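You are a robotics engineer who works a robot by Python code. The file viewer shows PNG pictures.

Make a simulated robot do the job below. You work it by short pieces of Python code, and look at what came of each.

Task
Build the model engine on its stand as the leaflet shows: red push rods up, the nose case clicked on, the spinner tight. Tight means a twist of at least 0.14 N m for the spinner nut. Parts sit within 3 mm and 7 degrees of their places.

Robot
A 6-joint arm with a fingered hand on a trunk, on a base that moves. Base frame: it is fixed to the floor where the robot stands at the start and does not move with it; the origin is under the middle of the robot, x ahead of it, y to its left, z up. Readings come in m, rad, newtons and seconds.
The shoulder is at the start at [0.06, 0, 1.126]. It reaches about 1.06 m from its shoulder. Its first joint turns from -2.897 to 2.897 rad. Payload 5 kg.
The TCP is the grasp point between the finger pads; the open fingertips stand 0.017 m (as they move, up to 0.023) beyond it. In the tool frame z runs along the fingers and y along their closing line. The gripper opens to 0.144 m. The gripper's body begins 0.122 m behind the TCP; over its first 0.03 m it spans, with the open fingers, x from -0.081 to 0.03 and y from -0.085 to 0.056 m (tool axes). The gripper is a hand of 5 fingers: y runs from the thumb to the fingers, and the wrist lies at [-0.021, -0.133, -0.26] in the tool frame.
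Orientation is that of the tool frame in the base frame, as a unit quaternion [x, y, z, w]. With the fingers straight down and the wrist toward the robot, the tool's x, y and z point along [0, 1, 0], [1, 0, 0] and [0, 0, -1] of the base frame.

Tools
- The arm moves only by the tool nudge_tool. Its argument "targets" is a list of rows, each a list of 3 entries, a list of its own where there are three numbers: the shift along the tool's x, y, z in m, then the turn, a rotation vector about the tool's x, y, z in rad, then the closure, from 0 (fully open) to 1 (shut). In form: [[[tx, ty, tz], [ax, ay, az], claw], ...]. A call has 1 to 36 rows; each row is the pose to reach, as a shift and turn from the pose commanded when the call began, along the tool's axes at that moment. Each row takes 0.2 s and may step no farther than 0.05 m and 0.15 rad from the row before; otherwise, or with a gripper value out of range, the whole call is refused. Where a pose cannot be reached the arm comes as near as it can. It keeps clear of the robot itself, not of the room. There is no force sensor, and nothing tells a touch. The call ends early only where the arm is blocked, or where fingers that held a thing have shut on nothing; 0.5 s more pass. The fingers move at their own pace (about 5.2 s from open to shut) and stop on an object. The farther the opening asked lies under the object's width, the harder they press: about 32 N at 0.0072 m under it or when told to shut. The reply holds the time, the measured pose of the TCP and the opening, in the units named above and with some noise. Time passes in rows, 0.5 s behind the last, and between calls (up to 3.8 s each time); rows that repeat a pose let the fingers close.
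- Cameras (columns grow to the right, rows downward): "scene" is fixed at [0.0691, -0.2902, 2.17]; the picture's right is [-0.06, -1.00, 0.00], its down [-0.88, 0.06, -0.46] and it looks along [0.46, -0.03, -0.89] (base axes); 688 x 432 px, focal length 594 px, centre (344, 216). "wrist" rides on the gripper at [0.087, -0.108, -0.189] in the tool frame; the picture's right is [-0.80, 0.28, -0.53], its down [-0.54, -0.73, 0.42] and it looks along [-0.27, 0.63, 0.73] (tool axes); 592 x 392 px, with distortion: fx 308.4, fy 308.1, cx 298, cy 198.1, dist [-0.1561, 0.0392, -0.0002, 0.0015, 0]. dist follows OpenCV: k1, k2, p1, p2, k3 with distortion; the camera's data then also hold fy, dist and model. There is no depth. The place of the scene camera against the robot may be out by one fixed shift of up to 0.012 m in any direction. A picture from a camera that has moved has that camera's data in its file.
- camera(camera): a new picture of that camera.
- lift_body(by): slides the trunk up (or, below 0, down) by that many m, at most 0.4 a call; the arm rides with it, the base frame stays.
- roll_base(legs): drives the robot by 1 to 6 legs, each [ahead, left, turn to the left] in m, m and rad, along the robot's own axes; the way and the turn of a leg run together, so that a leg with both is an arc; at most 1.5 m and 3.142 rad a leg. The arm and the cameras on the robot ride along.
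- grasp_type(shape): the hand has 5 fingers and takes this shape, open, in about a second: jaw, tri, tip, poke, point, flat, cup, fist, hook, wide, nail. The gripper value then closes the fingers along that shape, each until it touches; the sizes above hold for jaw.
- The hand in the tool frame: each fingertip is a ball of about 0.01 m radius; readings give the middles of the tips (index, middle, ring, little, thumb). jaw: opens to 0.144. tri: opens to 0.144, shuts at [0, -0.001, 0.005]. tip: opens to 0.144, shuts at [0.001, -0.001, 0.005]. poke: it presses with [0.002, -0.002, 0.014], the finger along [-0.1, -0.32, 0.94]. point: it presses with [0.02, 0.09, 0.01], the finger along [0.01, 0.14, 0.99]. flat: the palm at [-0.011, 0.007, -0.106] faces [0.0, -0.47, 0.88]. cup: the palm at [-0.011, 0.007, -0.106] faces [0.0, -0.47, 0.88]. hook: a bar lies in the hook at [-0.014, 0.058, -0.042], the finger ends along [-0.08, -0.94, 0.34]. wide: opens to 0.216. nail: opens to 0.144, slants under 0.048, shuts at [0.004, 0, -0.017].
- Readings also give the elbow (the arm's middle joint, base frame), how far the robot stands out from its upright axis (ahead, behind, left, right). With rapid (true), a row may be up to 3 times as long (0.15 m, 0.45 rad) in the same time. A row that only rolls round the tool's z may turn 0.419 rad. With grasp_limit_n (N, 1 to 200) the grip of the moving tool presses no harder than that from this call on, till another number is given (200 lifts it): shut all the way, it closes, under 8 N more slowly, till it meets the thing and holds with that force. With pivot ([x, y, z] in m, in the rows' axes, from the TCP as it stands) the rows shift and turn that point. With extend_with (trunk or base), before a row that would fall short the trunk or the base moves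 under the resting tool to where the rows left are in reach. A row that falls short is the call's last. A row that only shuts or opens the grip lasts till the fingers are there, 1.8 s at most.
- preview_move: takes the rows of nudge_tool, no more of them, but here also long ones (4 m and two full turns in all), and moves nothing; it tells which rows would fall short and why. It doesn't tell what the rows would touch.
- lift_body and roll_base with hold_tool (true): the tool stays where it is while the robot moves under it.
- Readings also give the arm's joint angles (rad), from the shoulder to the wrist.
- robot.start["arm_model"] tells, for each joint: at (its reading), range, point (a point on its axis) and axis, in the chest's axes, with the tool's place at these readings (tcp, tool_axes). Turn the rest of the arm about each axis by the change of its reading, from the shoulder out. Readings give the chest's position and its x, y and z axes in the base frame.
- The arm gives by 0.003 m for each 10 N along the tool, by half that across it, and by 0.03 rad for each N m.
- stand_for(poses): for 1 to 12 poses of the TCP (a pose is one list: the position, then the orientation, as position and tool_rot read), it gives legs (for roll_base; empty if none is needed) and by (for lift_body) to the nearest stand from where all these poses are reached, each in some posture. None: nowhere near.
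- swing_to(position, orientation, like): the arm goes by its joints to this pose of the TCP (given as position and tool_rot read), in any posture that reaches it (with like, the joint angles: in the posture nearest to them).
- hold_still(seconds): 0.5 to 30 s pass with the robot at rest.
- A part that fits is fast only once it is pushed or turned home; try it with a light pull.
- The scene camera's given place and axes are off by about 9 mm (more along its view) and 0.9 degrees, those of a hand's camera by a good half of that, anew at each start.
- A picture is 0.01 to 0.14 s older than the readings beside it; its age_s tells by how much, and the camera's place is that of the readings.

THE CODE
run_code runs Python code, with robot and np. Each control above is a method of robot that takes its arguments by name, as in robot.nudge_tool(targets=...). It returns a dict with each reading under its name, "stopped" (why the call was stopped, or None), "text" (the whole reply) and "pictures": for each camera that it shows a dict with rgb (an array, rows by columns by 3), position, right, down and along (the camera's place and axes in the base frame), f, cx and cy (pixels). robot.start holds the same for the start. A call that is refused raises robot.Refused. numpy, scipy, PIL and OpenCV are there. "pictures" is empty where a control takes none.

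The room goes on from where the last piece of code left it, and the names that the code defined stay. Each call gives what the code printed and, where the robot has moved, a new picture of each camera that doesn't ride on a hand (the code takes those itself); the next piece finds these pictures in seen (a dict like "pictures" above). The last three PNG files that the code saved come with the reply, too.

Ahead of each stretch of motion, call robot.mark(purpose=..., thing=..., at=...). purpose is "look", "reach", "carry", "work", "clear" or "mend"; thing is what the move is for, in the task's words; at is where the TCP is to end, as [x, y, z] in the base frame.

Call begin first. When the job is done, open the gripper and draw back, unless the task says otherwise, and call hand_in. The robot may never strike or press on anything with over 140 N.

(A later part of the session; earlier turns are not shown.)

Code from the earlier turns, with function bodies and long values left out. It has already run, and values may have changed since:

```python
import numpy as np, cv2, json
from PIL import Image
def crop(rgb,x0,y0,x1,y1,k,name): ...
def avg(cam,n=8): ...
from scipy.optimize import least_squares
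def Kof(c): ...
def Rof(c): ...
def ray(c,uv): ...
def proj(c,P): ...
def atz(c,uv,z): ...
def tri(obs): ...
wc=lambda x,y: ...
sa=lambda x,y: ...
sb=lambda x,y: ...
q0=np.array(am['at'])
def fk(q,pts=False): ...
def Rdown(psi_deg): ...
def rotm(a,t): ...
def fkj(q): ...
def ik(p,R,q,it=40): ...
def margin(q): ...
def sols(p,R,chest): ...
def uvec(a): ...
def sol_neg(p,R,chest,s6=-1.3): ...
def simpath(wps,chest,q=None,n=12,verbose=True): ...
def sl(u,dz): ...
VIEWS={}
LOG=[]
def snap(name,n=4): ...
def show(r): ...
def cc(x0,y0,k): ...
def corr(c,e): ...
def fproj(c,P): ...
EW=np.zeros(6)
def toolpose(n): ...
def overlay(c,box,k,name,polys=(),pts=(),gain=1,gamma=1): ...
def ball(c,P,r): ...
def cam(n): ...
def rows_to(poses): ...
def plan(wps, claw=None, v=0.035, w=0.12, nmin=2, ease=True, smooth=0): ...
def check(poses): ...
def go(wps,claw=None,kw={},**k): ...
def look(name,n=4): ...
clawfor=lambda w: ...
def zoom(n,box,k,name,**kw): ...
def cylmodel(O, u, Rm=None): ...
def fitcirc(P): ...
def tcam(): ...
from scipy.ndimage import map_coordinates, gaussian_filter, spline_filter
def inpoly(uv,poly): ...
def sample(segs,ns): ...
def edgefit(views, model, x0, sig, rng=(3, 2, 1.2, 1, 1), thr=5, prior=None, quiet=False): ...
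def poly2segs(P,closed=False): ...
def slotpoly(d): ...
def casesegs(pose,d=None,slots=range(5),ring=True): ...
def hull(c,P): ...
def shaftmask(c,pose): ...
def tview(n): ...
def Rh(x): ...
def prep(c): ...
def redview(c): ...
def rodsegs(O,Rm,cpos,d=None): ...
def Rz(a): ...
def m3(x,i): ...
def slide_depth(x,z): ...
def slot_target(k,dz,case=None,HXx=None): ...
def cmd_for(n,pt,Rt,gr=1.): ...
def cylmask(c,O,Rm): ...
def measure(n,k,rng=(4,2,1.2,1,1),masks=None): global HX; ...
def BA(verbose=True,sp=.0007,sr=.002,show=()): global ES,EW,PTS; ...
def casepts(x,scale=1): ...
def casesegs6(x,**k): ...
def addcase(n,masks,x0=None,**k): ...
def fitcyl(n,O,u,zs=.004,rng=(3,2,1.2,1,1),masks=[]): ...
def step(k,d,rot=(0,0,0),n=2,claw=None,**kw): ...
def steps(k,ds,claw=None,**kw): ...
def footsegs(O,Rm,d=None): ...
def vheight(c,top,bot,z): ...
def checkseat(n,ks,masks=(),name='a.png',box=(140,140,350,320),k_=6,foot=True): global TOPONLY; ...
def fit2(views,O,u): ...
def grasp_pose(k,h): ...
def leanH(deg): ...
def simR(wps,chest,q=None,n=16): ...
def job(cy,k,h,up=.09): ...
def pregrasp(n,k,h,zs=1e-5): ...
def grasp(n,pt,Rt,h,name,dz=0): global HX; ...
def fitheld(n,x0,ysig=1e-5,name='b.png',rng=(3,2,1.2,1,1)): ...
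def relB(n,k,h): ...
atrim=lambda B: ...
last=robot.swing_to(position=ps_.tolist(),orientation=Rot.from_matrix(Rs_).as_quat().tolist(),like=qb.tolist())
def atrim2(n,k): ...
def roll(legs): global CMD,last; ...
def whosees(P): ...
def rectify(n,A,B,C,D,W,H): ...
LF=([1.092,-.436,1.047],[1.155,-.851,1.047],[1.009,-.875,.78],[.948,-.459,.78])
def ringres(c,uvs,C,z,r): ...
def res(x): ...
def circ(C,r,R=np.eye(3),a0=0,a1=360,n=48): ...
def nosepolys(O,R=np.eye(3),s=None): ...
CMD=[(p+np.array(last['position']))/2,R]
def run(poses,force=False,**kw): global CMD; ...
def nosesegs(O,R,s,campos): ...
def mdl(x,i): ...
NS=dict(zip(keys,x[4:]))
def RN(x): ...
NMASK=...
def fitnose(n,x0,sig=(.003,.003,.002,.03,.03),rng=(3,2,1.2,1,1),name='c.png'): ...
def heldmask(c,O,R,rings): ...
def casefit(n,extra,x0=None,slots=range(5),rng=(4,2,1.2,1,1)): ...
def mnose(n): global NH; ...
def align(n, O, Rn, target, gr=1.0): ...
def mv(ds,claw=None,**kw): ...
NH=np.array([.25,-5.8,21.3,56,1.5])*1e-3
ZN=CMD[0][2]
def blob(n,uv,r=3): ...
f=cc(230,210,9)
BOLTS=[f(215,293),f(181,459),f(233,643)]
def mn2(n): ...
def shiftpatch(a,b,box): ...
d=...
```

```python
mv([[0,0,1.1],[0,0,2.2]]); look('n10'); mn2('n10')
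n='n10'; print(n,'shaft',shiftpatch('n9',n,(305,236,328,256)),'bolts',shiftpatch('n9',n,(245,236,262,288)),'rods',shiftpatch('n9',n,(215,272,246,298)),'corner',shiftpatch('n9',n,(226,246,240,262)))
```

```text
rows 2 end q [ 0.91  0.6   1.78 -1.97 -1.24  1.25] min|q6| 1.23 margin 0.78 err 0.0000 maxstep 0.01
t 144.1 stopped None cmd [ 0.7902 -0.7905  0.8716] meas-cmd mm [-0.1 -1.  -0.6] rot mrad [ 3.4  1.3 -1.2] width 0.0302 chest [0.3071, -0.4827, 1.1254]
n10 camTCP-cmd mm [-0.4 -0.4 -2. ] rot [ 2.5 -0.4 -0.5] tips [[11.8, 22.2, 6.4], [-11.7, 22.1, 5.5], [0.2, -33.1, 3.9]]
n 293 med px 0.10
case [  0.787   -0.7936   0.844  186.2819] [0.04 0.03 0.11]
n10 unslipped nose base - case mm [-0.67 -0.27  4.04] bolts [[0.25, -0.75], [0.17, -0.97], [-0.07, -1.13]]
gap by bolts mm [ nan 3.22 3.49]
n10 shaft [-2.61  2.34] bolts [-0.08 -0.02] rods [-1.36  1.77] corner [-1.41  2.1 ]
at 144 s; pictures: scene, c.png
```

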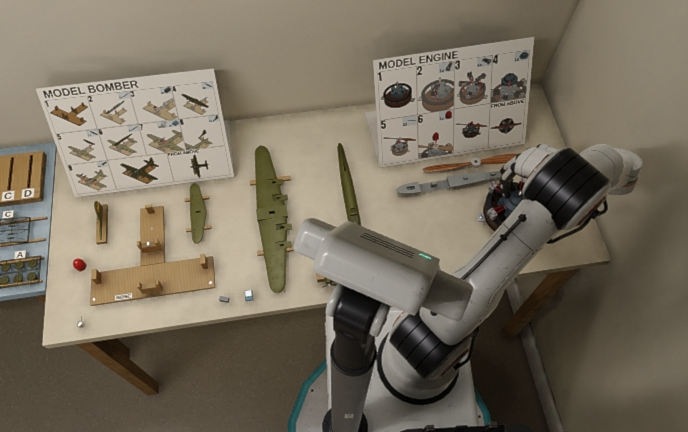

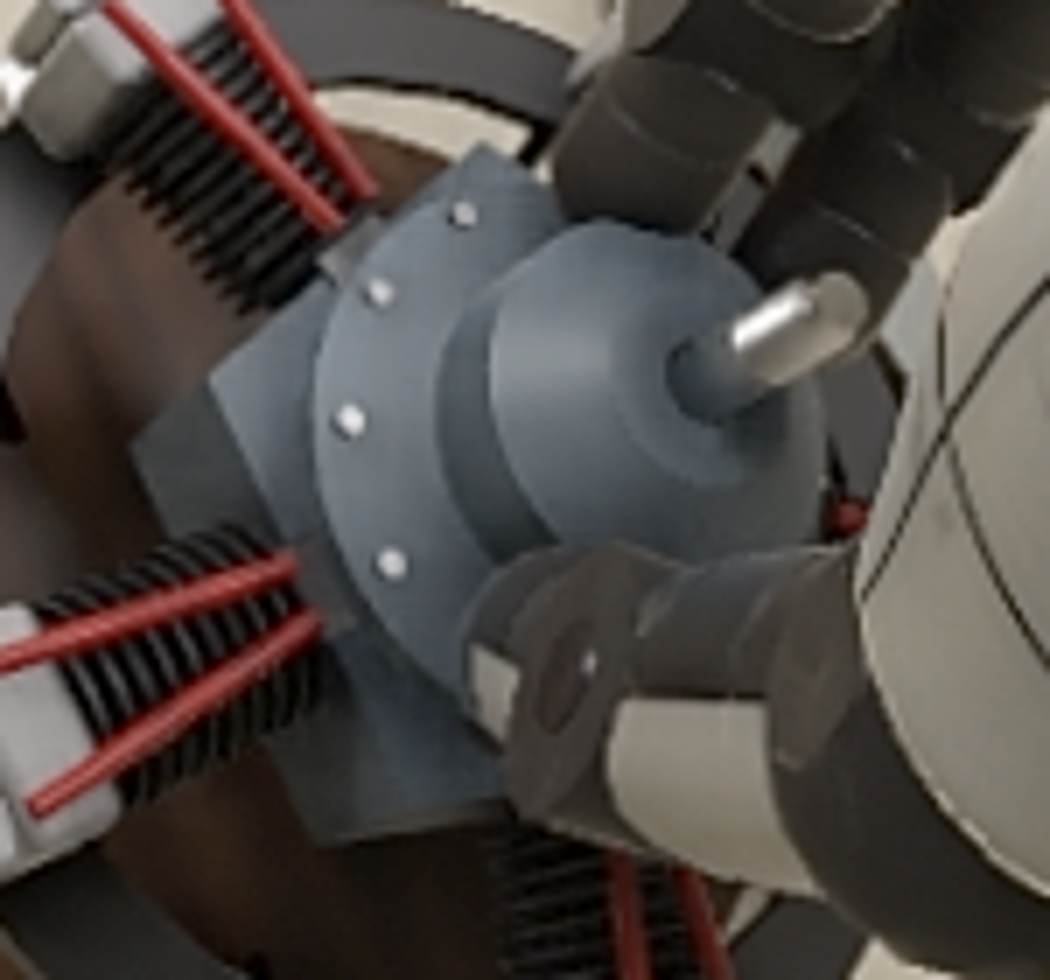

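```python
robot.mark(purpose='mend',thing='nose case',at=[float(CMD[0][0]),float(CMD[0][1]),float(ZN-.001)])
d=(ZN-CMD[0][2])*1e3
mv([[0,0,4],[0,0,11],[0,0,17],[0,0,19],[0,0,17],[0,0,d+14],[0,0,d+8],[0,0,d+4],[0,0,d+1.5],[0,0,d]]); look('n11'); mn2('n11')
def rel(a,n):
    s={k:shiftpatch(a,n,b) for k,b in dict(shaft=(305,236,328,256),bolts=(245,236,262,288),rods=(215,272,246,298),corner=(226,246,240,262)).items()}
    print(n,'vs',a,s,'bolts-corner',s['bolts']-s['corner'],'bolts-rods',s['bolts']-s['rods'])
rel('n9','n11')
```

```text
rows 10 end q [ 0.91  0.61  1.78 -1.97 -1.23  1.24] min|q6| 1.23 margin 0.78 err 0.0001 maxstep 0.02
t 146.4 stopped None cmd [ 0.7902 -0.7905  0.8674] meas-cmd mm [-0.2 -0.4  0.9] rot mrad [ 2.7 -0.5 -1.2] width 0.0302 chest [0.307, -0.4827, 1.1254]
n11 camTCP-cmd mm [1.7 0.2 1.4] rot [ 0.9 -0.9 -0.8] tips [[11.8, 22.2, 6.4], [-11.7, 22.1, 5.5], [0.2, -33.1, 3.9]]
n 300 med px 0.10
case [  0.7887  -0.7935   0.8457 186.2078] [0.04 0.03 0.1 ]
n11 unslipped nose base - case mm [-0.27  0.22  1.46] bolts [[0.19, -0.35], [0.16, -0.61], [0.07, -1.04]]
gap by bolts mm [ nan 0.99 1.81]
n11 vs n9 {'shaft': array([-0.48,  1.63]), 'bolts': array([-0.03,  0.3 ]), 'rods': array([-0.29,  1.65]), 'corner': array([-0.3,  1.6])} bolts-corner [ 0.27 -1.3 ] bolts-rods [ 0.26 -1.35]
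at 146 s; pictures: scene, c.png
```

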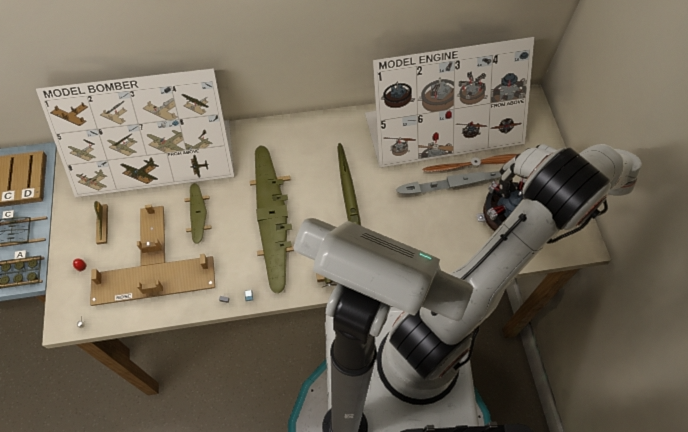

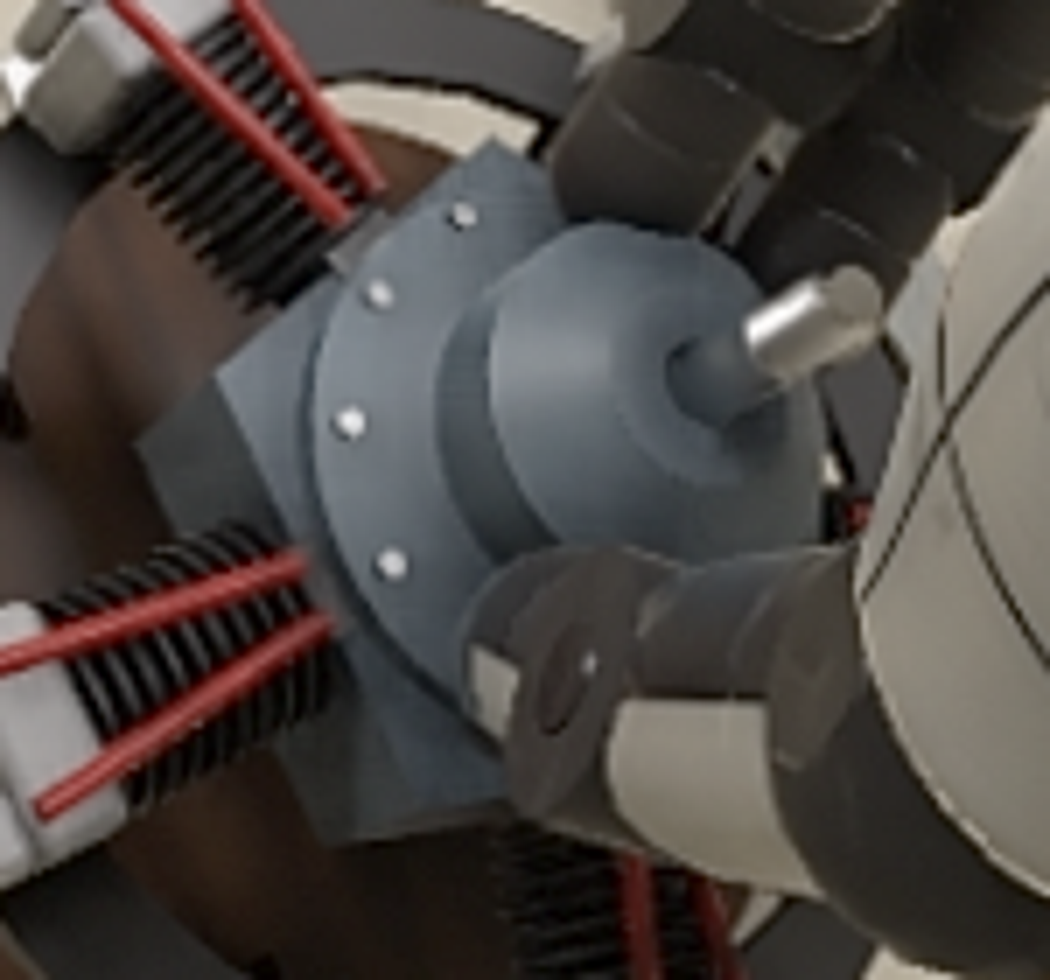

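```python
robot.mark(purpose='work',thing='nose case',at=[float(CMD[0][0]),float(CMD[0][1]),float(ZN-.001)])
mv([[0,0,-1.5]]); look('n12'); mn2('n12'); rel('n9','n12')
mv([[0,0,-3],[0,0,-6],[0,0,-9],[0,0,-11.5]]); look('n13'); mn2('n13'); rel('n9','n13')
```

```text
rows 1 end q [ 0.91  0.61  1.78 -1.97 -1.23  1.23] min|q6| 1.23 margin 0.78 err 0.0000 maxstep 0.01
t 146.7 stopped None cmd [ 0.7902 -0.7905  0.8659] meas-cmd mm [-0.3 -0.3  2. ] rot mrad [ 2.7 -0.5 -1.2] width 0.0307 chest [0.307, -0.4827, 1.1254]
n12 camTCP-cmd mm [1.6 0.2 2.6] rot [ 0.4 -1.  -0.7] tips [[11.8, 22.2, 6.4], [-13.5, 22.9, 5.6], [0.2, -33.1, 3.9]]
n 298 med px 0.12
case [  0.7887  -0.7935   0.8457 186.1701] [0.04 0.03 0.11]
n12 unslipped nose base - case mm [-0.29  0.24  1.22] bolts [[0.2, -0.46], [0.19, -0.66], [0.13, -0.95]]
gap by bolts mm [ nan 0.73 1.56]
n12 vs n9 {'shaft': array([-0.21,  1.56]), 'bolts': array([0.03, 0.3 ]), 'rods': array([-0.08,  1.59]), 'corner': array([-0.15,  1.51])} bolts-corner [ 0.18 -1.21] bolts-rods [ 0.11 -1.29]
rows 4 end q [ 0.91  0.63  1.78 -1.96 -1.21  1.21] min|q6| 1.21 margin 0.78 err 0.0000 maxstep 0.01
t 147.6 stopped None cmd [ 0.7902 -0.7905  0.8544] meas-cmd mm [ 0.8 -1.  12.7] rot mrad [-4.5 -1.9 -0.6] width 0.0311 chest [0.3048, -0.4814, 1.1262]
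n13 camTCP-cmd mm [ 2.5  0.3 12.4] rot [-4.9 -0.7  2.7] tips [[11.8, 22.2, 6.4], [-13.5, 22.9, 5.6], [0.2, -33.1, 3.9]]
n 305 med px 0.18
case [  0.7892  -0.7929   0.8455 186.2265] [0.04 0.03 0.11]
n13 unslipped nose base - case mm [ 0.06 -0.48 -0.29] bolts [[0.51, -1.12], [0.2, -1.27], [-0.17, -1.57]]
gap by bolts mm [ nan 0.39 0.53]
n13 vs n9 {'shaft': array([0.41, 0.23]), 'bolts': array([-0.  , -0.32]), 'rods': array([-0.14, -0.03]), 'corner': array([ 0.01, -0.13])} bolts-corner [-0.01 -0.19] bolts-rods [ 0.14 -0.29]
at 148 s; pictures: scene, c.png
```

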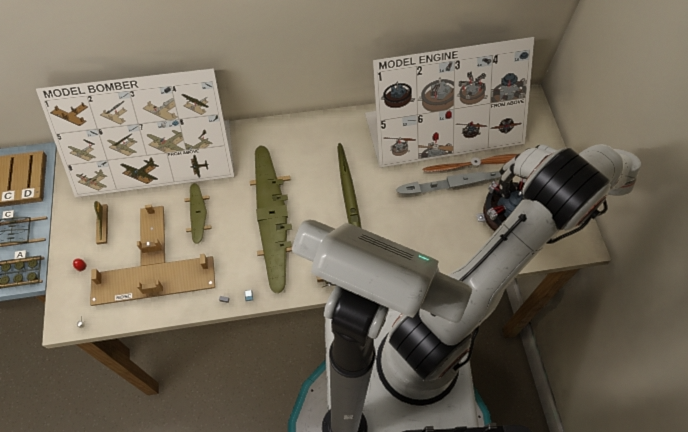

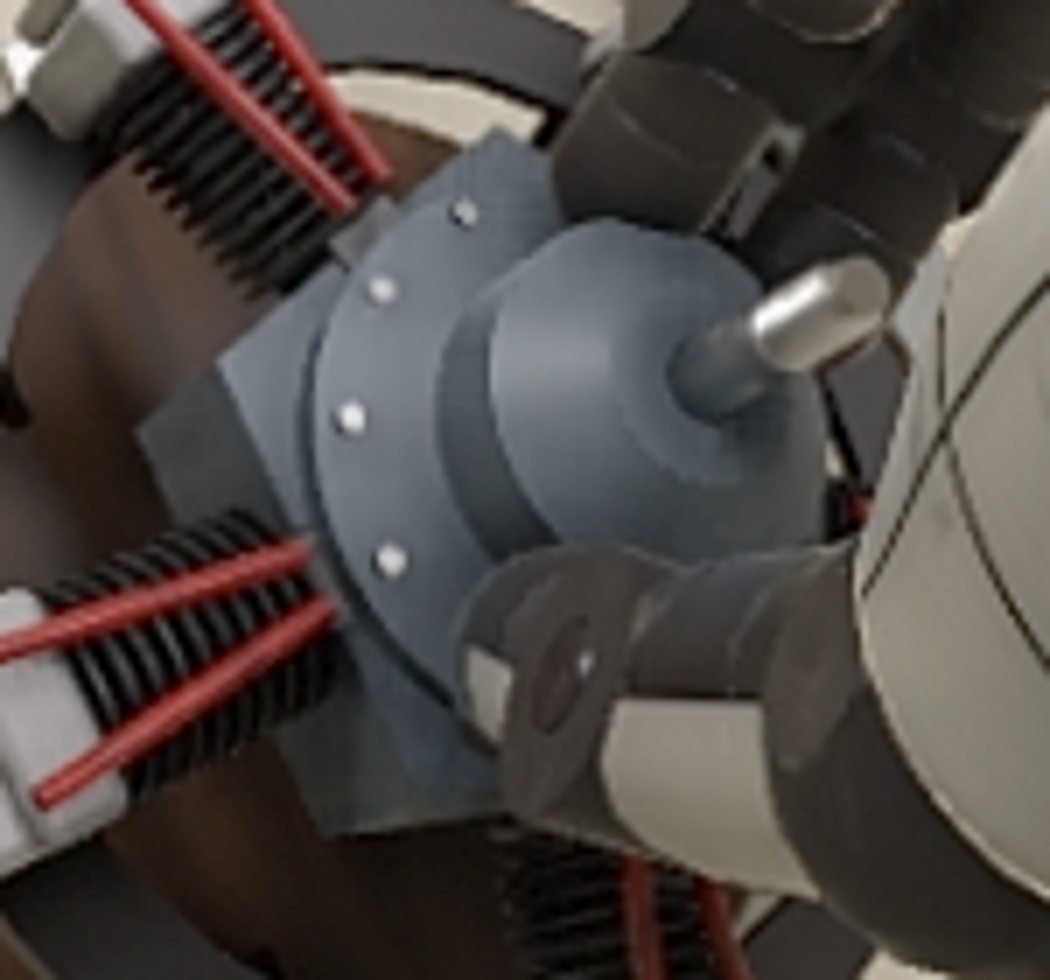

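```python
ims=[]
for n in ['n7','n8','n9','n10','n11','n12','n13']:
    c=corr(VIEWS[n],EW); X=VIEWS[n]['case']
    def m(x,i):
        O=X[:3]+[x[0],x[1],0]; d=c['position']-O; a=np.degrees(np.arctan2(d[1],d[0])); s=NS; out=[]
        for z,r,a0,a1,k in [(s['H'],s['rt'],a-90,a+70,10),(s['ht'],s['rd'],a-150,a+70,24),(s['hb'],s['rd'],a-65,a+65,14),(s['hf'],s['rf'],a-70,a+70,20)]: out+=poly2segs(circ(O+[0,0,z],r,np.eye(3),a0,a1,k))
        return out
    x,sd=edgefit([(c,NMASK+[shaftmask(c,X+[0,0,.028,0])])],m,[0,0],[.002,.002],thr=1.5,rng=(1.5,1,1,1),quiet=True); print(n,np.round(x*1e3,2),np.round(sd*1e3,2))
    ims.append(np.array(overlay(c,(288,232,332,276),9,None,gamma=.6,gain=1.2)))
Image.fromarray(np.vstack([np.hstack(ims[:4]),np.hstack(ims[4:]+[ims[0]*0])])).save('a.png')
```

```text
n7 [0.29 0.35] [0.04 0.06]
n8 [0.4  0.33] [0.04 0.07]
n9 [ 0.36 -0.02] [0.04 0.07]
n10 [ 0.69 -0.54] [0.09 0.12]
n11 [0.93 1.01] [0.04 0.06]
n12 [0.83 0.99] [0.04 0.07]
n13 [0.31 0.13] [0.04 0.07]
at 148 s; pictures: a.png
```

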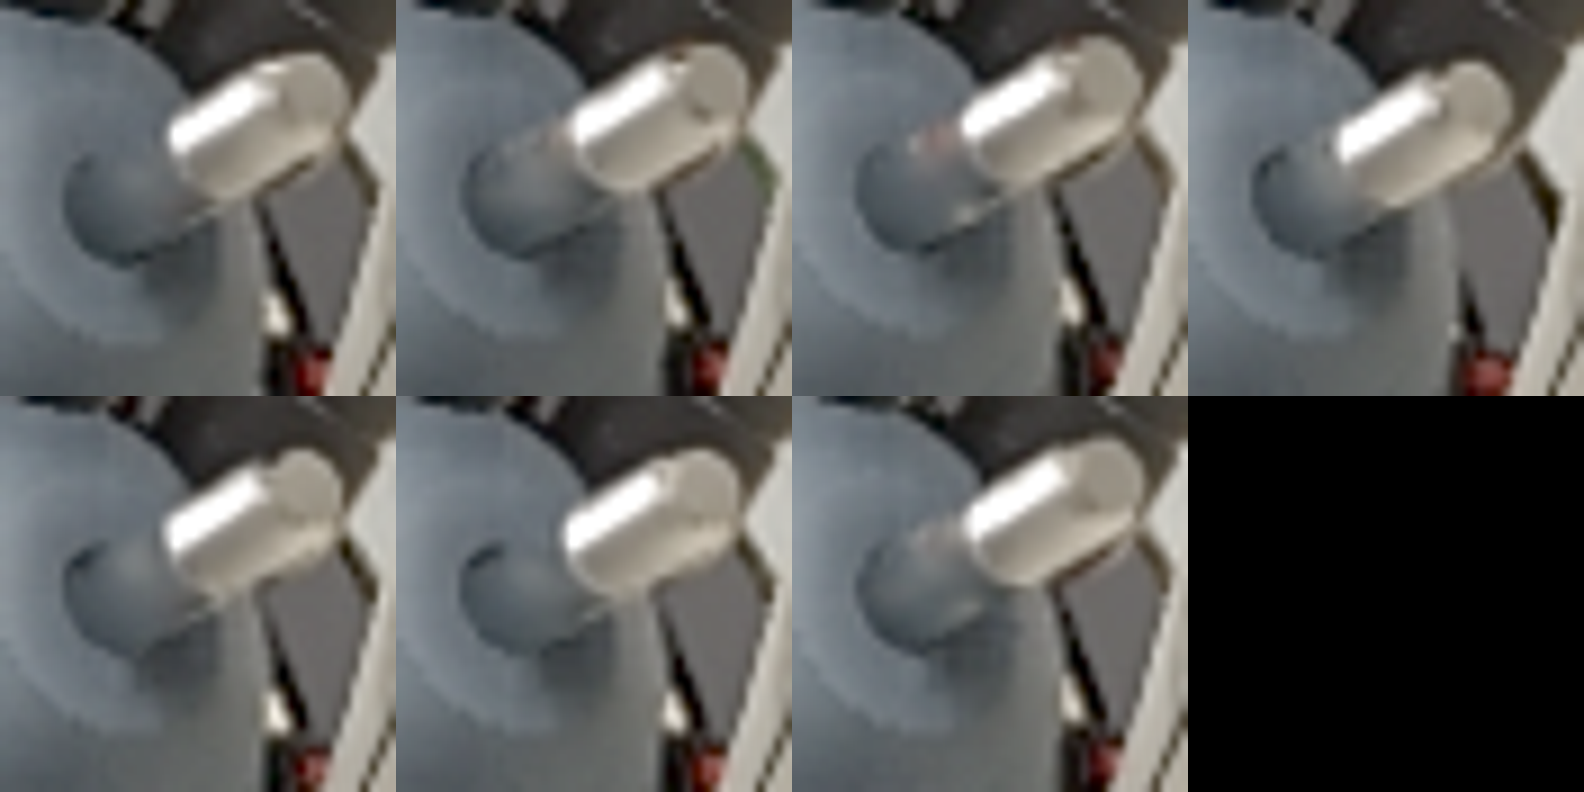

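```python
d=(ZN-CMD[0][2])*1e3
mv([[0,0,d*.45],[0,0,d-2],[0,0,d]])
mv([[0,0,0],[0,0,0],[0,0,.5],[0,0,2],[0,0,4],[0,0,6]],grasp_limit_n=1.5); look('n14'); mn2('n14')
```

```text
rows 3 end q [ 0.91  0.62  1.77 -1.97 -1.23  1.24] min|q6| 1.22 margin 0.79 err 0.0001 maxstep 0.02
t 148.4 stopped None cmd [ 0.7902 -0.7905  0.8674] meas-cmd mm [0.5 0.5 0.1] rot mrad [ 1.6  2.1 -1.2] width 0.0305 chest [0.3077, -0.484, 1.1249]
rows 6 end q [ 0.91  0.59  1.79 -1.97 -1.24  1.25] min|q6| 1.23 margin 0.78 err 0.0000 maxstep 0.01
t 150.1 stopped None cmd [ 0.7902 -0.7905  0.8734] meas-cmd mm [ 0.3 -0.1 -2.3] rot mrad [ 2.4  3.9 -1.1] width 0.0304 chest [0.3078, -0.4838, 1.1253]
n14 camTCP-cmd mm [ 1.1  1.1 -1.5] rot [ 4.1  1.1 -0.5] tips [[12.8, 23.3, 6.3], [-13.4, 22.5, 5.8], [-0.4, -34.1, 5.1]]
n 291 med px 0.18
case [  0.7881  -0.7925   0.8461 186.2177] [0.04 0.03 0.11]
n14 unslipped nose base - case mm [-0.29  0.08  4.33] bolts [[-1.63, 1.63], [-1.91, 1.22], [-2.54, 0.58]]
gap by bolts mm [nan 0.5 0.4]
at 150 s; pictures: scene, c.png
```

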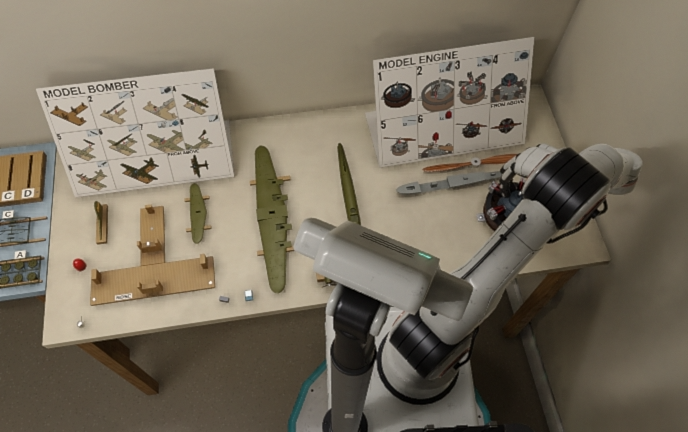

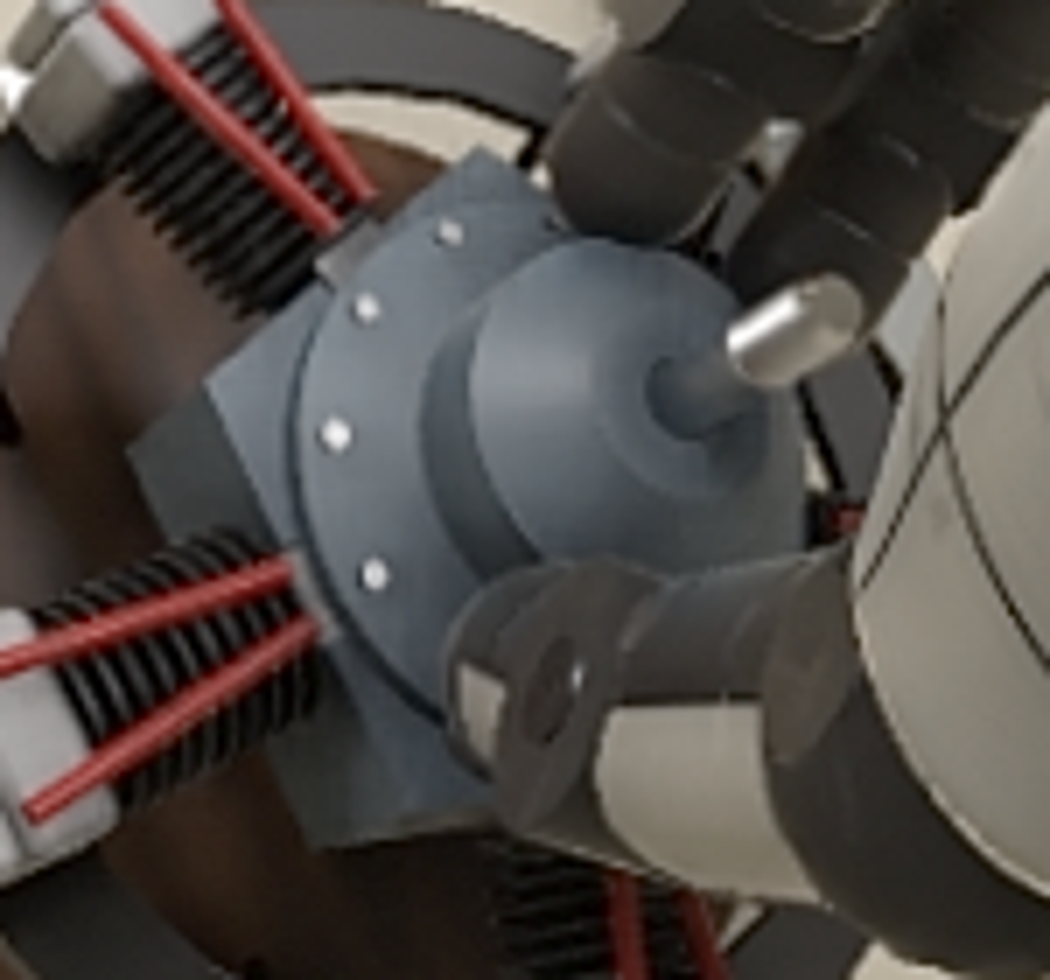

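```python
def centring(n,masks=None):
    c=corr(VIEWS[n],EW); X=VIEWS[n]['case']
    def m(x,i):
        O=X[:3]+[x[0],x[1],0]; d=c['position']-O; a=np.degrees(np.arctan2(d[1],d[0])); s=NS; out=[]
        for z,r,a0,a1,k in [(s['H'],s['rt'],a-90,a+70,10),(s['ht'],s['rd'],a-150,a+70,24),(s['hb'],s['rd'],a-65,a+65,14),(s['hf'],s['rf'],a-70,a+70,20)]: out+=poly2segs(circ(O+[0,0,z],r,np.eye(3),a0,a1,k))
        return out
    x,sd=edgefit([(c,(NMASK if masks is None else masks)+[shaftmask(c,X+[0,0,.028,0])])],m,[0,0],[.002,.002],thr=1.5,rng=(1.5,1,1,1),quiet=True); return x
for n in ['n7','n8','n9','n11','n12','n13','n14']:
    c=corr(VIEWS[n],EW); X=VIEWS[n]['case']; p,R=toolpose(n); O=p+R@NH[:3]; T=Rz(45)[:2,:2].T
    bs=[T@(atz(c,blob(n,np.array(b)+([-2,1.3] if n=='n14' else 0)),X[2]+.007)[:2]-X[:2])*1e3 for b in BOLTS]
    print(n,'nose (y_tool,x_tool)',np.round(T@centring(n)*1e3,2),'hand',np.round(T@(O-X[:3])[:2]*1e3,2),'bolts',np.round(bs,2).tolist())
```

```text
n7 nose (y_tool,x_tool) [0.45 0.04] hand [0.03 0.28] bolts [[2.81, 29.71], [-12.27, 26.84], [-24.18, 17.1]]
n8 nose (y_tool,x_tool) [ 0.52 -0.05] hand [-0.22 -0.24] bolts [[2.51, 29.39], [-12.48, 26.62], [-24.12, 16.74]]
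n9 nose (y_tool,x_tool) [ 0.24 -0.27] hand [-0.68 -0.27] bolts [[2.37, 29.37], [-12.58, 26.53], [-24.32, 16.6]]
n11 nose (y_tool,x_tool) [1.37 0.06] hand [-0.04  0.35] bolts [[3.45, 29.61], [-11.5, 26.76], [-23.22, 16.89]]
n12 nose (y_tool,x_tool) [1.29 0.11] hand [-0.03  0.37] bolts [[3.37, 29.73], [-11.6, 26.85], [-23.37, 16.93]]
n13 nose (y_tool,x_tool) [ 0.31 -0.13] hand [-0.29 -0.38] bolts [[2.66, 29.43], [-12.35, 26.69], [-24.09, 16.98]]
n14 nose (y_tool,x_tool) [ 0.4  -0.13] hand [-0.14  0.26] bolts [[2.84, 29.39], [-12.18, 26.71], [-24.04, 17.19]]
at 150 s; pictures: none, as the robot has not moved
```

```python
print(whosees([.95,-.7246,.794]))
ims=[]
for n in ['d9','s1','b3','a0','v2','c2']:
    c=cam(n); T=np.array([.95,-.7246,.794]); uv=fproj(c,T)[0].astype(int)
    ims.append(np.array(overlay(c,(uv[0]-22,uv[1]-22,uv[0]+22,uv[1]+22),10,None,polys=[(circ(T,.013),'lime'),(circ(T,.0045),'lime'),(circ(T-[0,0,.014],.013),'yellow')],gamma=.8))); print(n,uv)
Image.fromarray(np.vstack([np.hstack(ims[:3]),np.hstack(ims[3:])])).save('a.png')
zoom('b3',(60,0,330,200),4.5,'b.png',gamma=.8)
zoom('s1',(0,20,200,270),4.5,'c.png',gamma=.8)
```

```text
[('w0', [389, 92], 1.28), ('v1', [460, 206], 0.98), ('v2', [342, 167], 0.64), ('c1', [381, 132], 0.5), ('c2', [397, 113], 0.48), ('c2b', [398, 113], 0.48), ('c3', [400, 111], 0.48), ('c4', [400, 110], 0.48), ('s1', [70, 139], 0.39), ('b1', [452, 210], 0.47), ('b2', [455, 207], 0.46), ('b3', [189, 95], 0.37), ('b4', [189, 91], 0.37), ('b5', [192, 91], 0.37), ('b6', [191, 89], 0.37), ('b7', [195, 80], 0.36), ('e1', [395, 71], 0.64), ('e2', [402, 62], 0.63), ('a0', [387, 317], 0.51), ('a1', [437, 260], 0.48), ('a2', [441, 256], 0.48), ('a3', [316, 193], 0.38), ('a4', [319, 192], 0.38), ('a5', [320, 191], 0.38), ('a6', [320, 192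], 0.38), ('a7', [321, 192], 0.38), ('a8', [322, 190], 0.38), ('a9', [330, 186], 0.37), ('d4', [298, 380], 0.37), ('d5', [334, 381], 0.32), ('d6', [335, 381], 0.32), ('d7', [338, 381], 0.31), ('n4', [313, 212], 0.44), ('n5', [312, 217], 0.44), ('n6', [316, 213], 0.44), ('n7', [338, 198], 0.4), ('n8', [339, 197], 0.4), ('n9', [340, 197], 0.41), ('n10', [338, 198], 0.41), ('n11', [338, 198], 0.41), ('n12', [338, 198], 0.41), ('n13', [339, 198], 0.4), ('n14', [337, 200], 0.41)]
d9 [339 383]
s1 [ 69 139]
b3 [189  94]
a0 [387 316]
v2 [341 166]
c2 [397 112]
at 150 s; pictures: a.png, b.png, c.png
```

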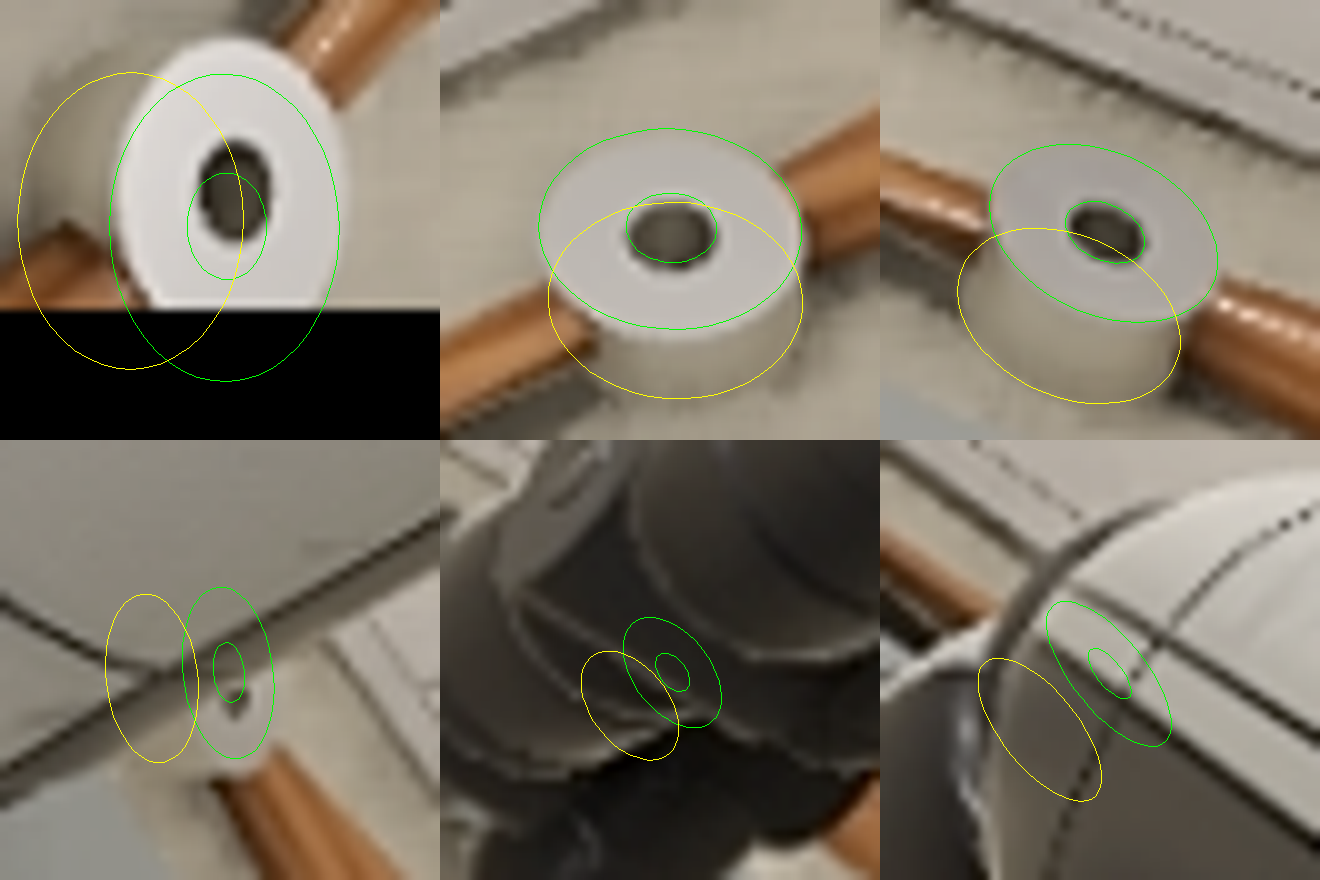

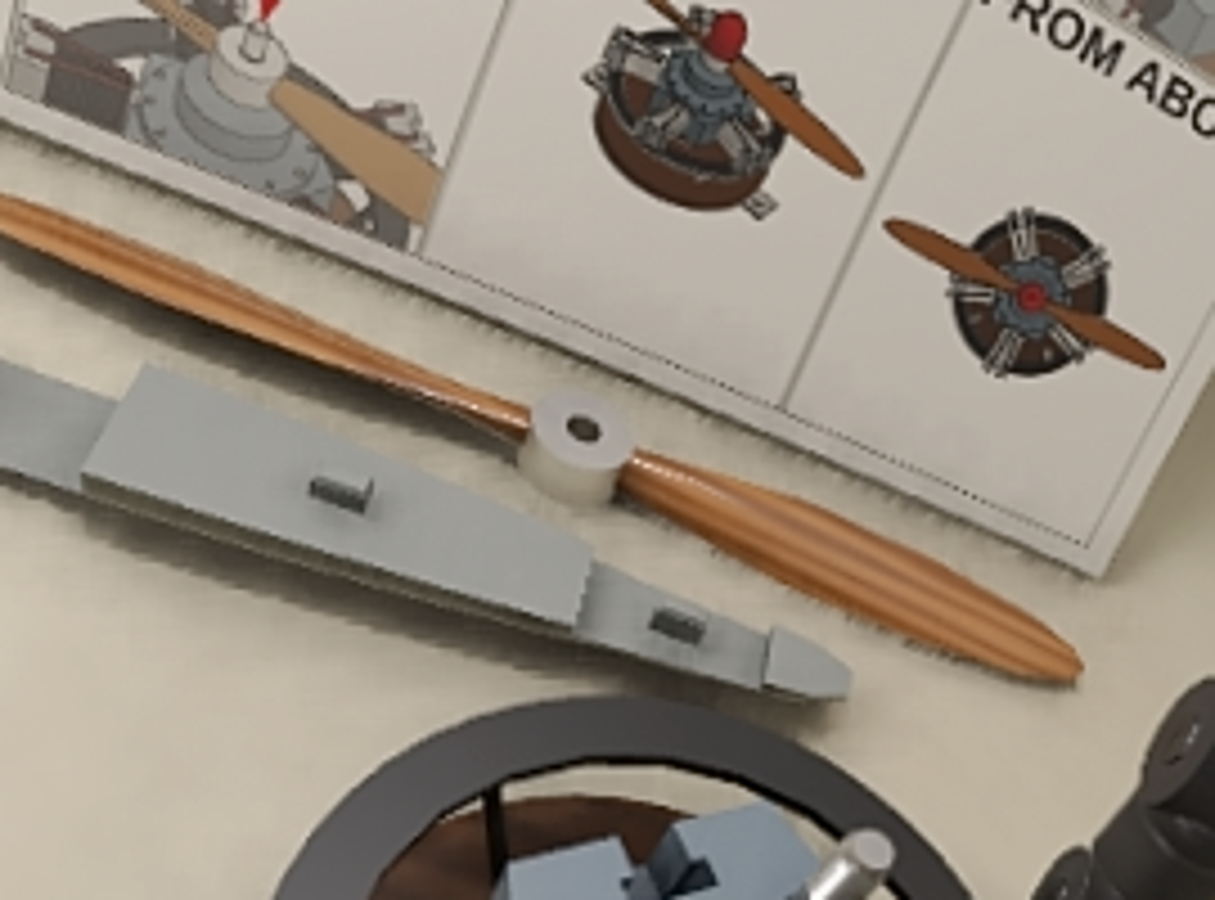

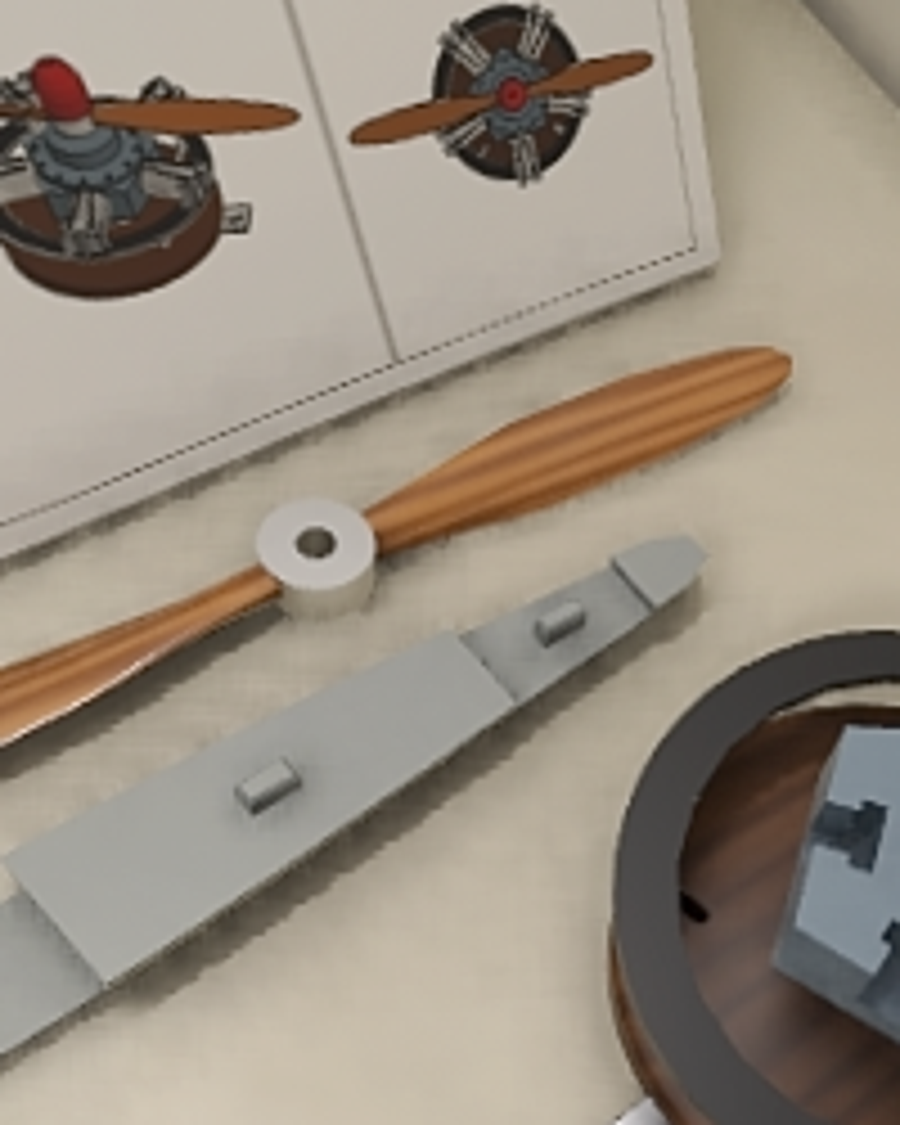

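```python
fb=cc(60,0,4.5); fs=cc(0,20,4.5); cb,cs=cam('b3'),cam('s1')
pts={'hub':((583,428),(316,543)),'tipR':((1083,668),(792,365)),'hullFL':((148,364),(4,858)),'hullFR':((592,550),(455,630)),'hullNL':((81,472),(105,984)),'hullNR':((578,624),(516,703)),'leafR':((1100,577),(718,262)),'hulltail':((850,680),(700,547))}
PT={}
for k,(a,b) in pts.items():
    PT[k],e=tri([(cb,fb(*a)),(cs,fs(*b))]); print(k,PT[k],e)
tipL=atz(cam('n4'),(534/2,258/2),.787); print('tipL',tipL)
d=tipL-PT['tipR']; print('dir',np.degrees(np.arctan2(d[1],d[0])),np.linalg.norm(d)); d=PT['hub']-PT['tipR']; print('dir',np.degrees(np.arctan2(d[1],d[0])),np.linalg.norm(d))
U=Rz(6.35)
for k in PT: print(k,np.round(U.T@(PT[k]-np.r_[PT['hub'][:2],.78])*1e3,1))
for u in [(0,120),(580,372),(1090,577)]: print('leaf',np.round(U.T@(atz(cb,fb(*u),.783)-np.r_[PT['hub'][:2],.78])*1e3,1))
for u in [(0,555),(360,412),(715,265)]: print('leaf',np.round(U.T@(atz(cs,fs(*u),.783)-np.r_[PT['hub'][:2],.78])*1e3,1))
for P_ in LF: print(np.round(U.T@(np.array(P_)-np.r_[PT['hub'][:2],.78])*1e3,1))
```

```text
hub [ 0.9488 -0.7243  0.7948] [0.0005, 0.0005]
tipR [ 0.9618 -0.8719  0.7908] [0.0016, 0.0016]
hullFL [ 0.9023 -0.6382  0.7969] [0.0005, 0.0005]
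hullFR [ 0.9121 -0.7404  0.7972] [0.0003, 0.0003]
hullNL [ 0.8696 -0.642   0.7957] [0.0005, 0.0005]
hullNR [ 0.8895 -0.7444  0.7968] [0.0007, 0.0007]
leafR [ 1.0099 -0.8758  0.7841] [0.0013, 0.0013]
hulltail [ 0.9098 -0.8072  0.7988] [0.0007, 0.0007]
tipL [ 0.9315 -0.5771  0.787 ]
dir 95.85125632062177 0.29638592605817504
dir 95.00244211194376 0.14819254888888508
hub [ 0.   0.  14.8]
tipR [  -3.5 -148.1   10.8]
hullFL [-36.7  90.7  16.9]
hullFR [-38.2 -11.9  17.2]
hullNL [-69.6  90.6  15.7]
hullNR [-61.1 -13.3  16.8]
leafR [  44.  -157.3    4.1]
hulltail [-47.9 -78.1  18.8]
leaf [ 32.6 154.4   3. ]
leaf [32.5  5.2  3. ]
leaf [  44.6 -155.8    3. ]
leaf [36.  55.3  3. ]
leaf [ 37.  -33.7   3. ]
leaf [  43.1 -154.9    3. ]
[174.2 270.7 267. ]
[ 190.9 -148.7  267. ]
[  43.1 -156.4    0. ]
[ 28.5 263.8   0. ]
at 150 s; pictures: none, as the robot has not moved
```

```python
c=tview('d9'); print(VIEWS['d9']['tips'])
overlay(c,(250,80,480,360),4,'a.png',pts=[(VIEWS['d9']['tips'][[0,1,4]],'lime')],polys=[(circ(t,.0095,np.array([c['right'],c['down'],c['along']]).T),'lime') for t in VIEWS['d9']['tips'][[0,1,4]]],gamma=.6)
c=tview('n1')
overlay(c,(240,260,380,370),8,'b.png',pts=[(VIEWS['n1']['tips'][[0,1,4]],'lime')],polys=[(circ(t,.0095,np.array([c['right'],c['down'],c['along']]).T),'lime') for t in VIEWS['n1']['tips'][[0,1,4]]],gamma=.6)
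```

```text
[[ 0.0122  0.0283  0.0062]
 [-0.0128  0.0286  0.0051]
 [-0.0362 -0.0101 -0.0799]
 [-0.0521 -0.0123 -0.0885]
 [ 0.0009 -0.0306  0.0036]]
at 150 s; pictures: a.png, b.png
```

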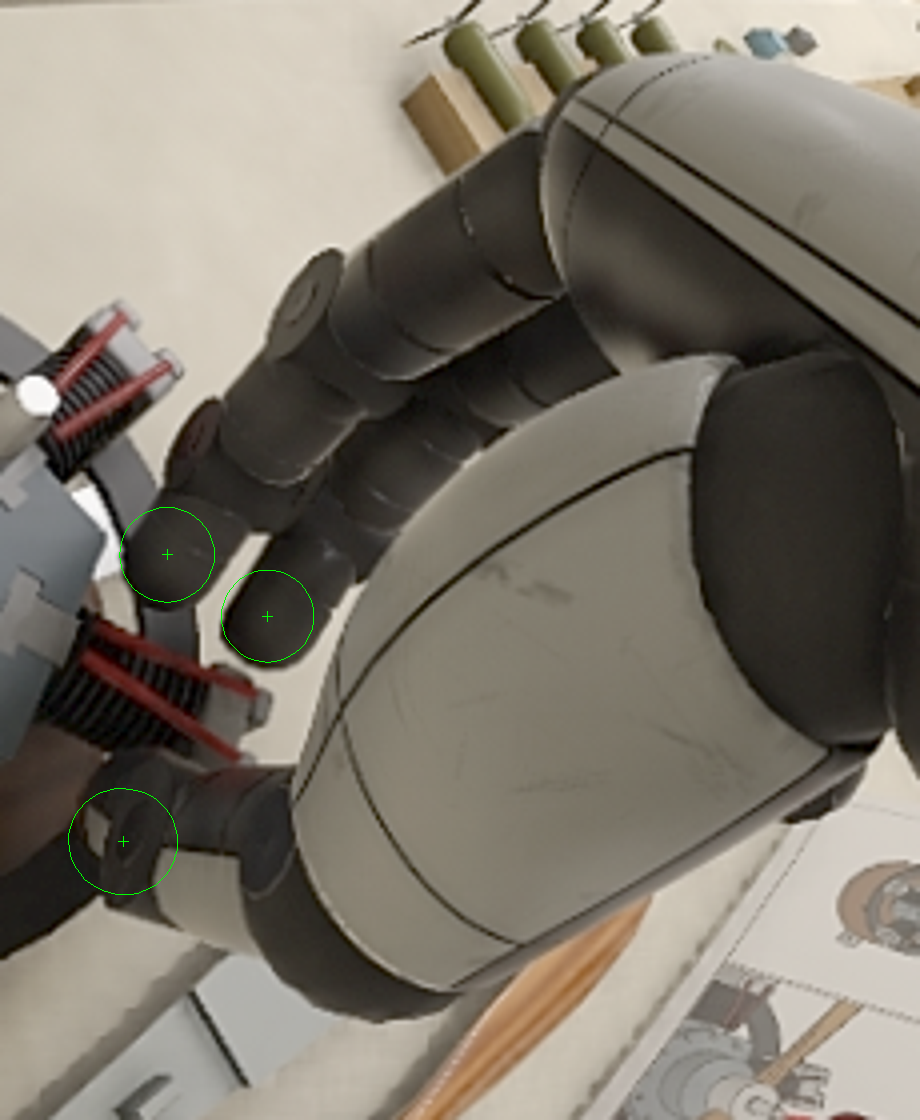

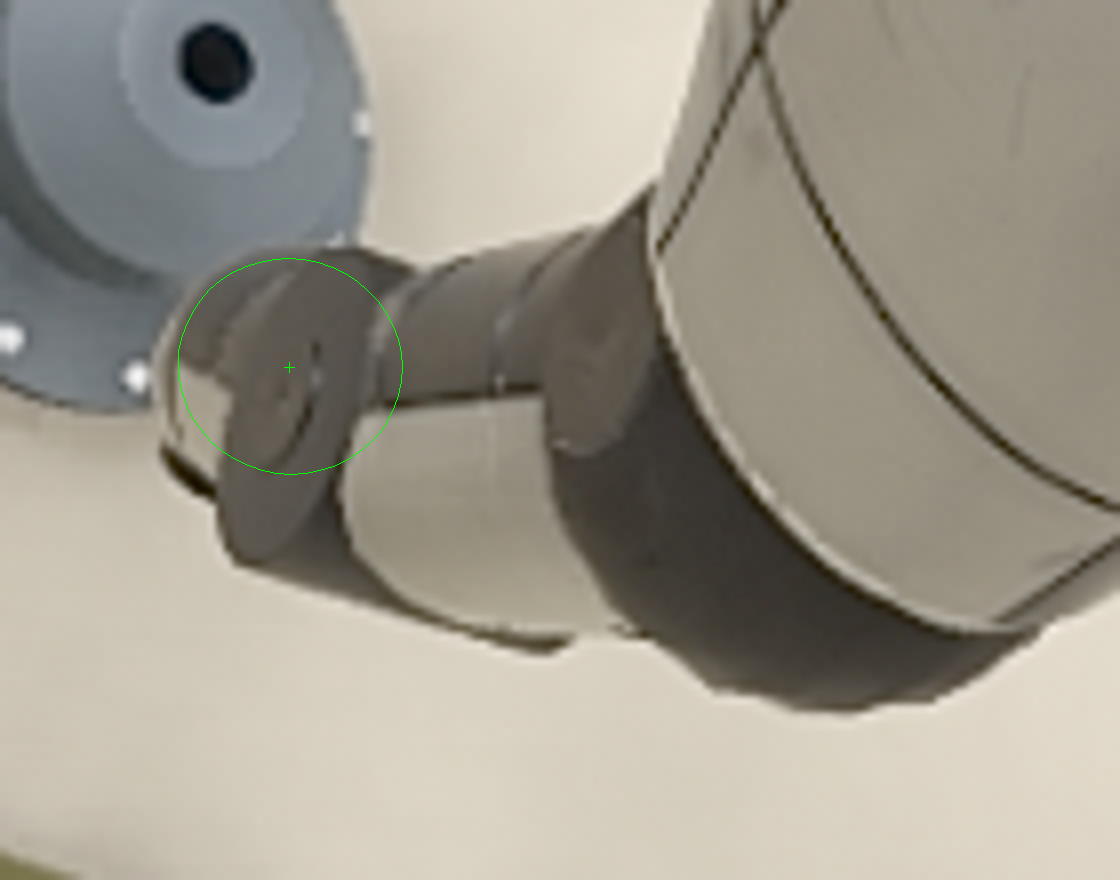

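```python
c=tview('d9'); f=cc(250,80,4)
for nm,uv,xs in [('thumbIP',(135,835),(.010,.012,.014)),('thumbMP',(268,838),(.010,.014,.018)),('DIP',(195,447),(.021,.023,.025)),('PIP',(305,302),(.023,.026,.029))]:
    o,v=ray(c,f(*uv)); print(nm,[np.round((o+v*(x-o[0])/v[0])*1e3,0).tolist() for x in xs])
HUB=np.array([.9488,-.7243]); 
p0=CMD[0].copy()
P=plan([(np.r_[p0[:2],.935],CMD[1]),(np.r_[HUB-[.03,.003],.92],8),(np.r_[HUB,.83],5.5)],claw=clawfor(.028),v=.036,smooth=.8)
check(P)
for p,R,c_ in P: print(np.round(p,3))
```

```text
thumbIP [[10.0, -39.0, -21.0], [12.0, -41.0, -26.0], [14.0, -43.0, -30.0]]
thumbMP [[10.0, -48.0, -60.0], [14.0, -52.0, -67.0], [18.0, -56.0, -74.0]]
DIP [[21.0, 42.0, -10.0], [23.0, 37.0, -16.0], [25.0, 32.0, -21.0]]
PIP [[23.0, 59.0, -42.0], [26.0, 50.0, -49.0], [29.0, 41.0, -57.0]]
Traceback (most recent call last):
  File "code124", line 7, in <module>
    check(P)
    ~~~~~^^^
  File "code16", line 22, in check
    q,e=ik(Rc.T@(p-ch),Rc.T@R,q); qs.append(q); em=max(em,e)
        ~~^^^^^^^^^^^^^^^^^^^^^^
  File "code6", line 18, in ik
    pp,RR,J,_=fkj(q); e=np.r_[p-pp,cv2.Rodrigues(R@RR.T)[0].ravel()]
              ~~~^^^
  File "code6", line 11, in fkj
    ax.append(R@AXn[i]); ps.append(R@PT[i]+t)
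                                     ~~^^^
KeyError: 0
at 150 s; pictures: none, as the robot has not moved
```

```python
PPT=PT
PT=np.array(robot.start['arm_model']['point'])
p,R,_,_=fkj(np.array(last['joint angles'])); print(p+last['chest position'],last['position'],q0)
p0=CMD[0].copy()
P=plan([(np.r_[p0[:2],.945],CMD[1]),(np.r_[HUB-[.035,.003],.93],8),(np.r_[HUB,.83],5.5)],claw=clawfor(.028),v=.036,smooth=.8)
check(P)
for p,R,c_ in P: print(np.round(p,3))
q=sol_neg(np.r_[HUB,.796],Rdown(5.5),np.array(last['chest position'])); print(q)
```

```text
[ 0.7927 -0.79    0.8722] [0.7905, -0.7906, 0.8711] [ 2.078   0.277   0.      1.6099 -0.0825  1.9527 -2.7971]
rows 13 end q [ 0.55  0.63  1.84 -1.78 -0.45  1.49] min|q6| 0.45 margin 0.65 err 0.0000 maxstep 0.13
[ 0.79  -0.791  0.885]
[ 0.79  -0.791  0.908]
[ 0.794 -0.788  0.935]
[ 0.81  -0.781  0.943]
[ 0.831 -0.77   0.94 ]
[ 0.852 -0.759  0.937]
[ 0.874 -0.748  0.935]
[ 0.895 -0.737  0.932]
[ 0.913 -0.729  0.921]
[ 0.926 -0.726  0.894]
[ 0.937 -0.725  0.863]
[ 0.945 -0.725  0.84 ]
[ 0.949 -0.724  0.83 ]
[ 0.5498  0.7051  0.      1.8234 -1.6388 -0.4374  1.3324]
at 150 s; pictures: none, as the robot has not moved
```

```python
p0=CMD[0].copy(); R0=CMD[1].copy()
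robot.mark(purpose='clear',thing='nose case',at=[float(p0[0]),float(p0[1]),0.94])
run([(p0,R0,clawfor(.054))],grasp_limit_n=15)
robot.mark(purpose='reach',thing='propeller',at=[float(HUB[0]),float(HUB[1]),0.796])
P=plan([(np.r_[p0[:2],.945],R0),(np.r_[HUB-[.035,.003],.93],8),(np.r_[HUB,.832],5.5)],claw=clawfor(.029),v=.036,smooth=.8)
P=[(p,R,clawfor(.054) if i<2 else c_) for i,(p,R,c_) in enumerate(P)]+[(np.r_[HUB,.827],Rdown(5.5),clawfor(.029))]
r=run(P); c=look('p1')
T=np.r_[HUB,.794]
overlay(c,(0,0,592,392),2,'a.png')
overlay(c,(200,190,350,340),7,'b.png',polys=[(circ(T,.013),'lime'),(circ(T,.0045),'lime'),(circ(T-[0,0,.014],.013),'yellow')],gamma=.8)
```

```text
rows 1 end q [ 0.91  0.59  1.79 -1.97 -1.24  1.25] min|q6| 1.24 margin 0.78 err 0.0000 maxstep 0.01
t 151.6 stopped None cmd [ 0.7902 -0.7905  0.8734] meas-cmd mm [-0.5 -0.4 -0.3] rot mrad [ 1.6  2.1 -1.2] width 0.0528 chest [0.3076, -0.4838, 1.1253]
rows 14 end q [ 0.55  0.64  1.83 -1.76 -0.45  1.48] min|q6| 0.45 margin 0.65 err 0.0001 maxstep 0.13
t 154.7 stopped None cmd [ 0.9488 -0.7243  0.827 ] meas-cmd mm [ 2.1 -0.4 -0.5] rot mrad [ 5.4  5.9 -2.6] width 0.0278 chest [0.3066, -0.4822, 1.1248]
p1 camTCP-cmd mm [ 2.6 -0.  -2.1] rot [ 3.5  4.4 -2.3] tips [[12.5, 25.3, 6.0], [-12.0, 23.0, 6.1], [0.2, -25.7, 3.5]]
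at 155 s; pictures: scene, a.png, b.png
```

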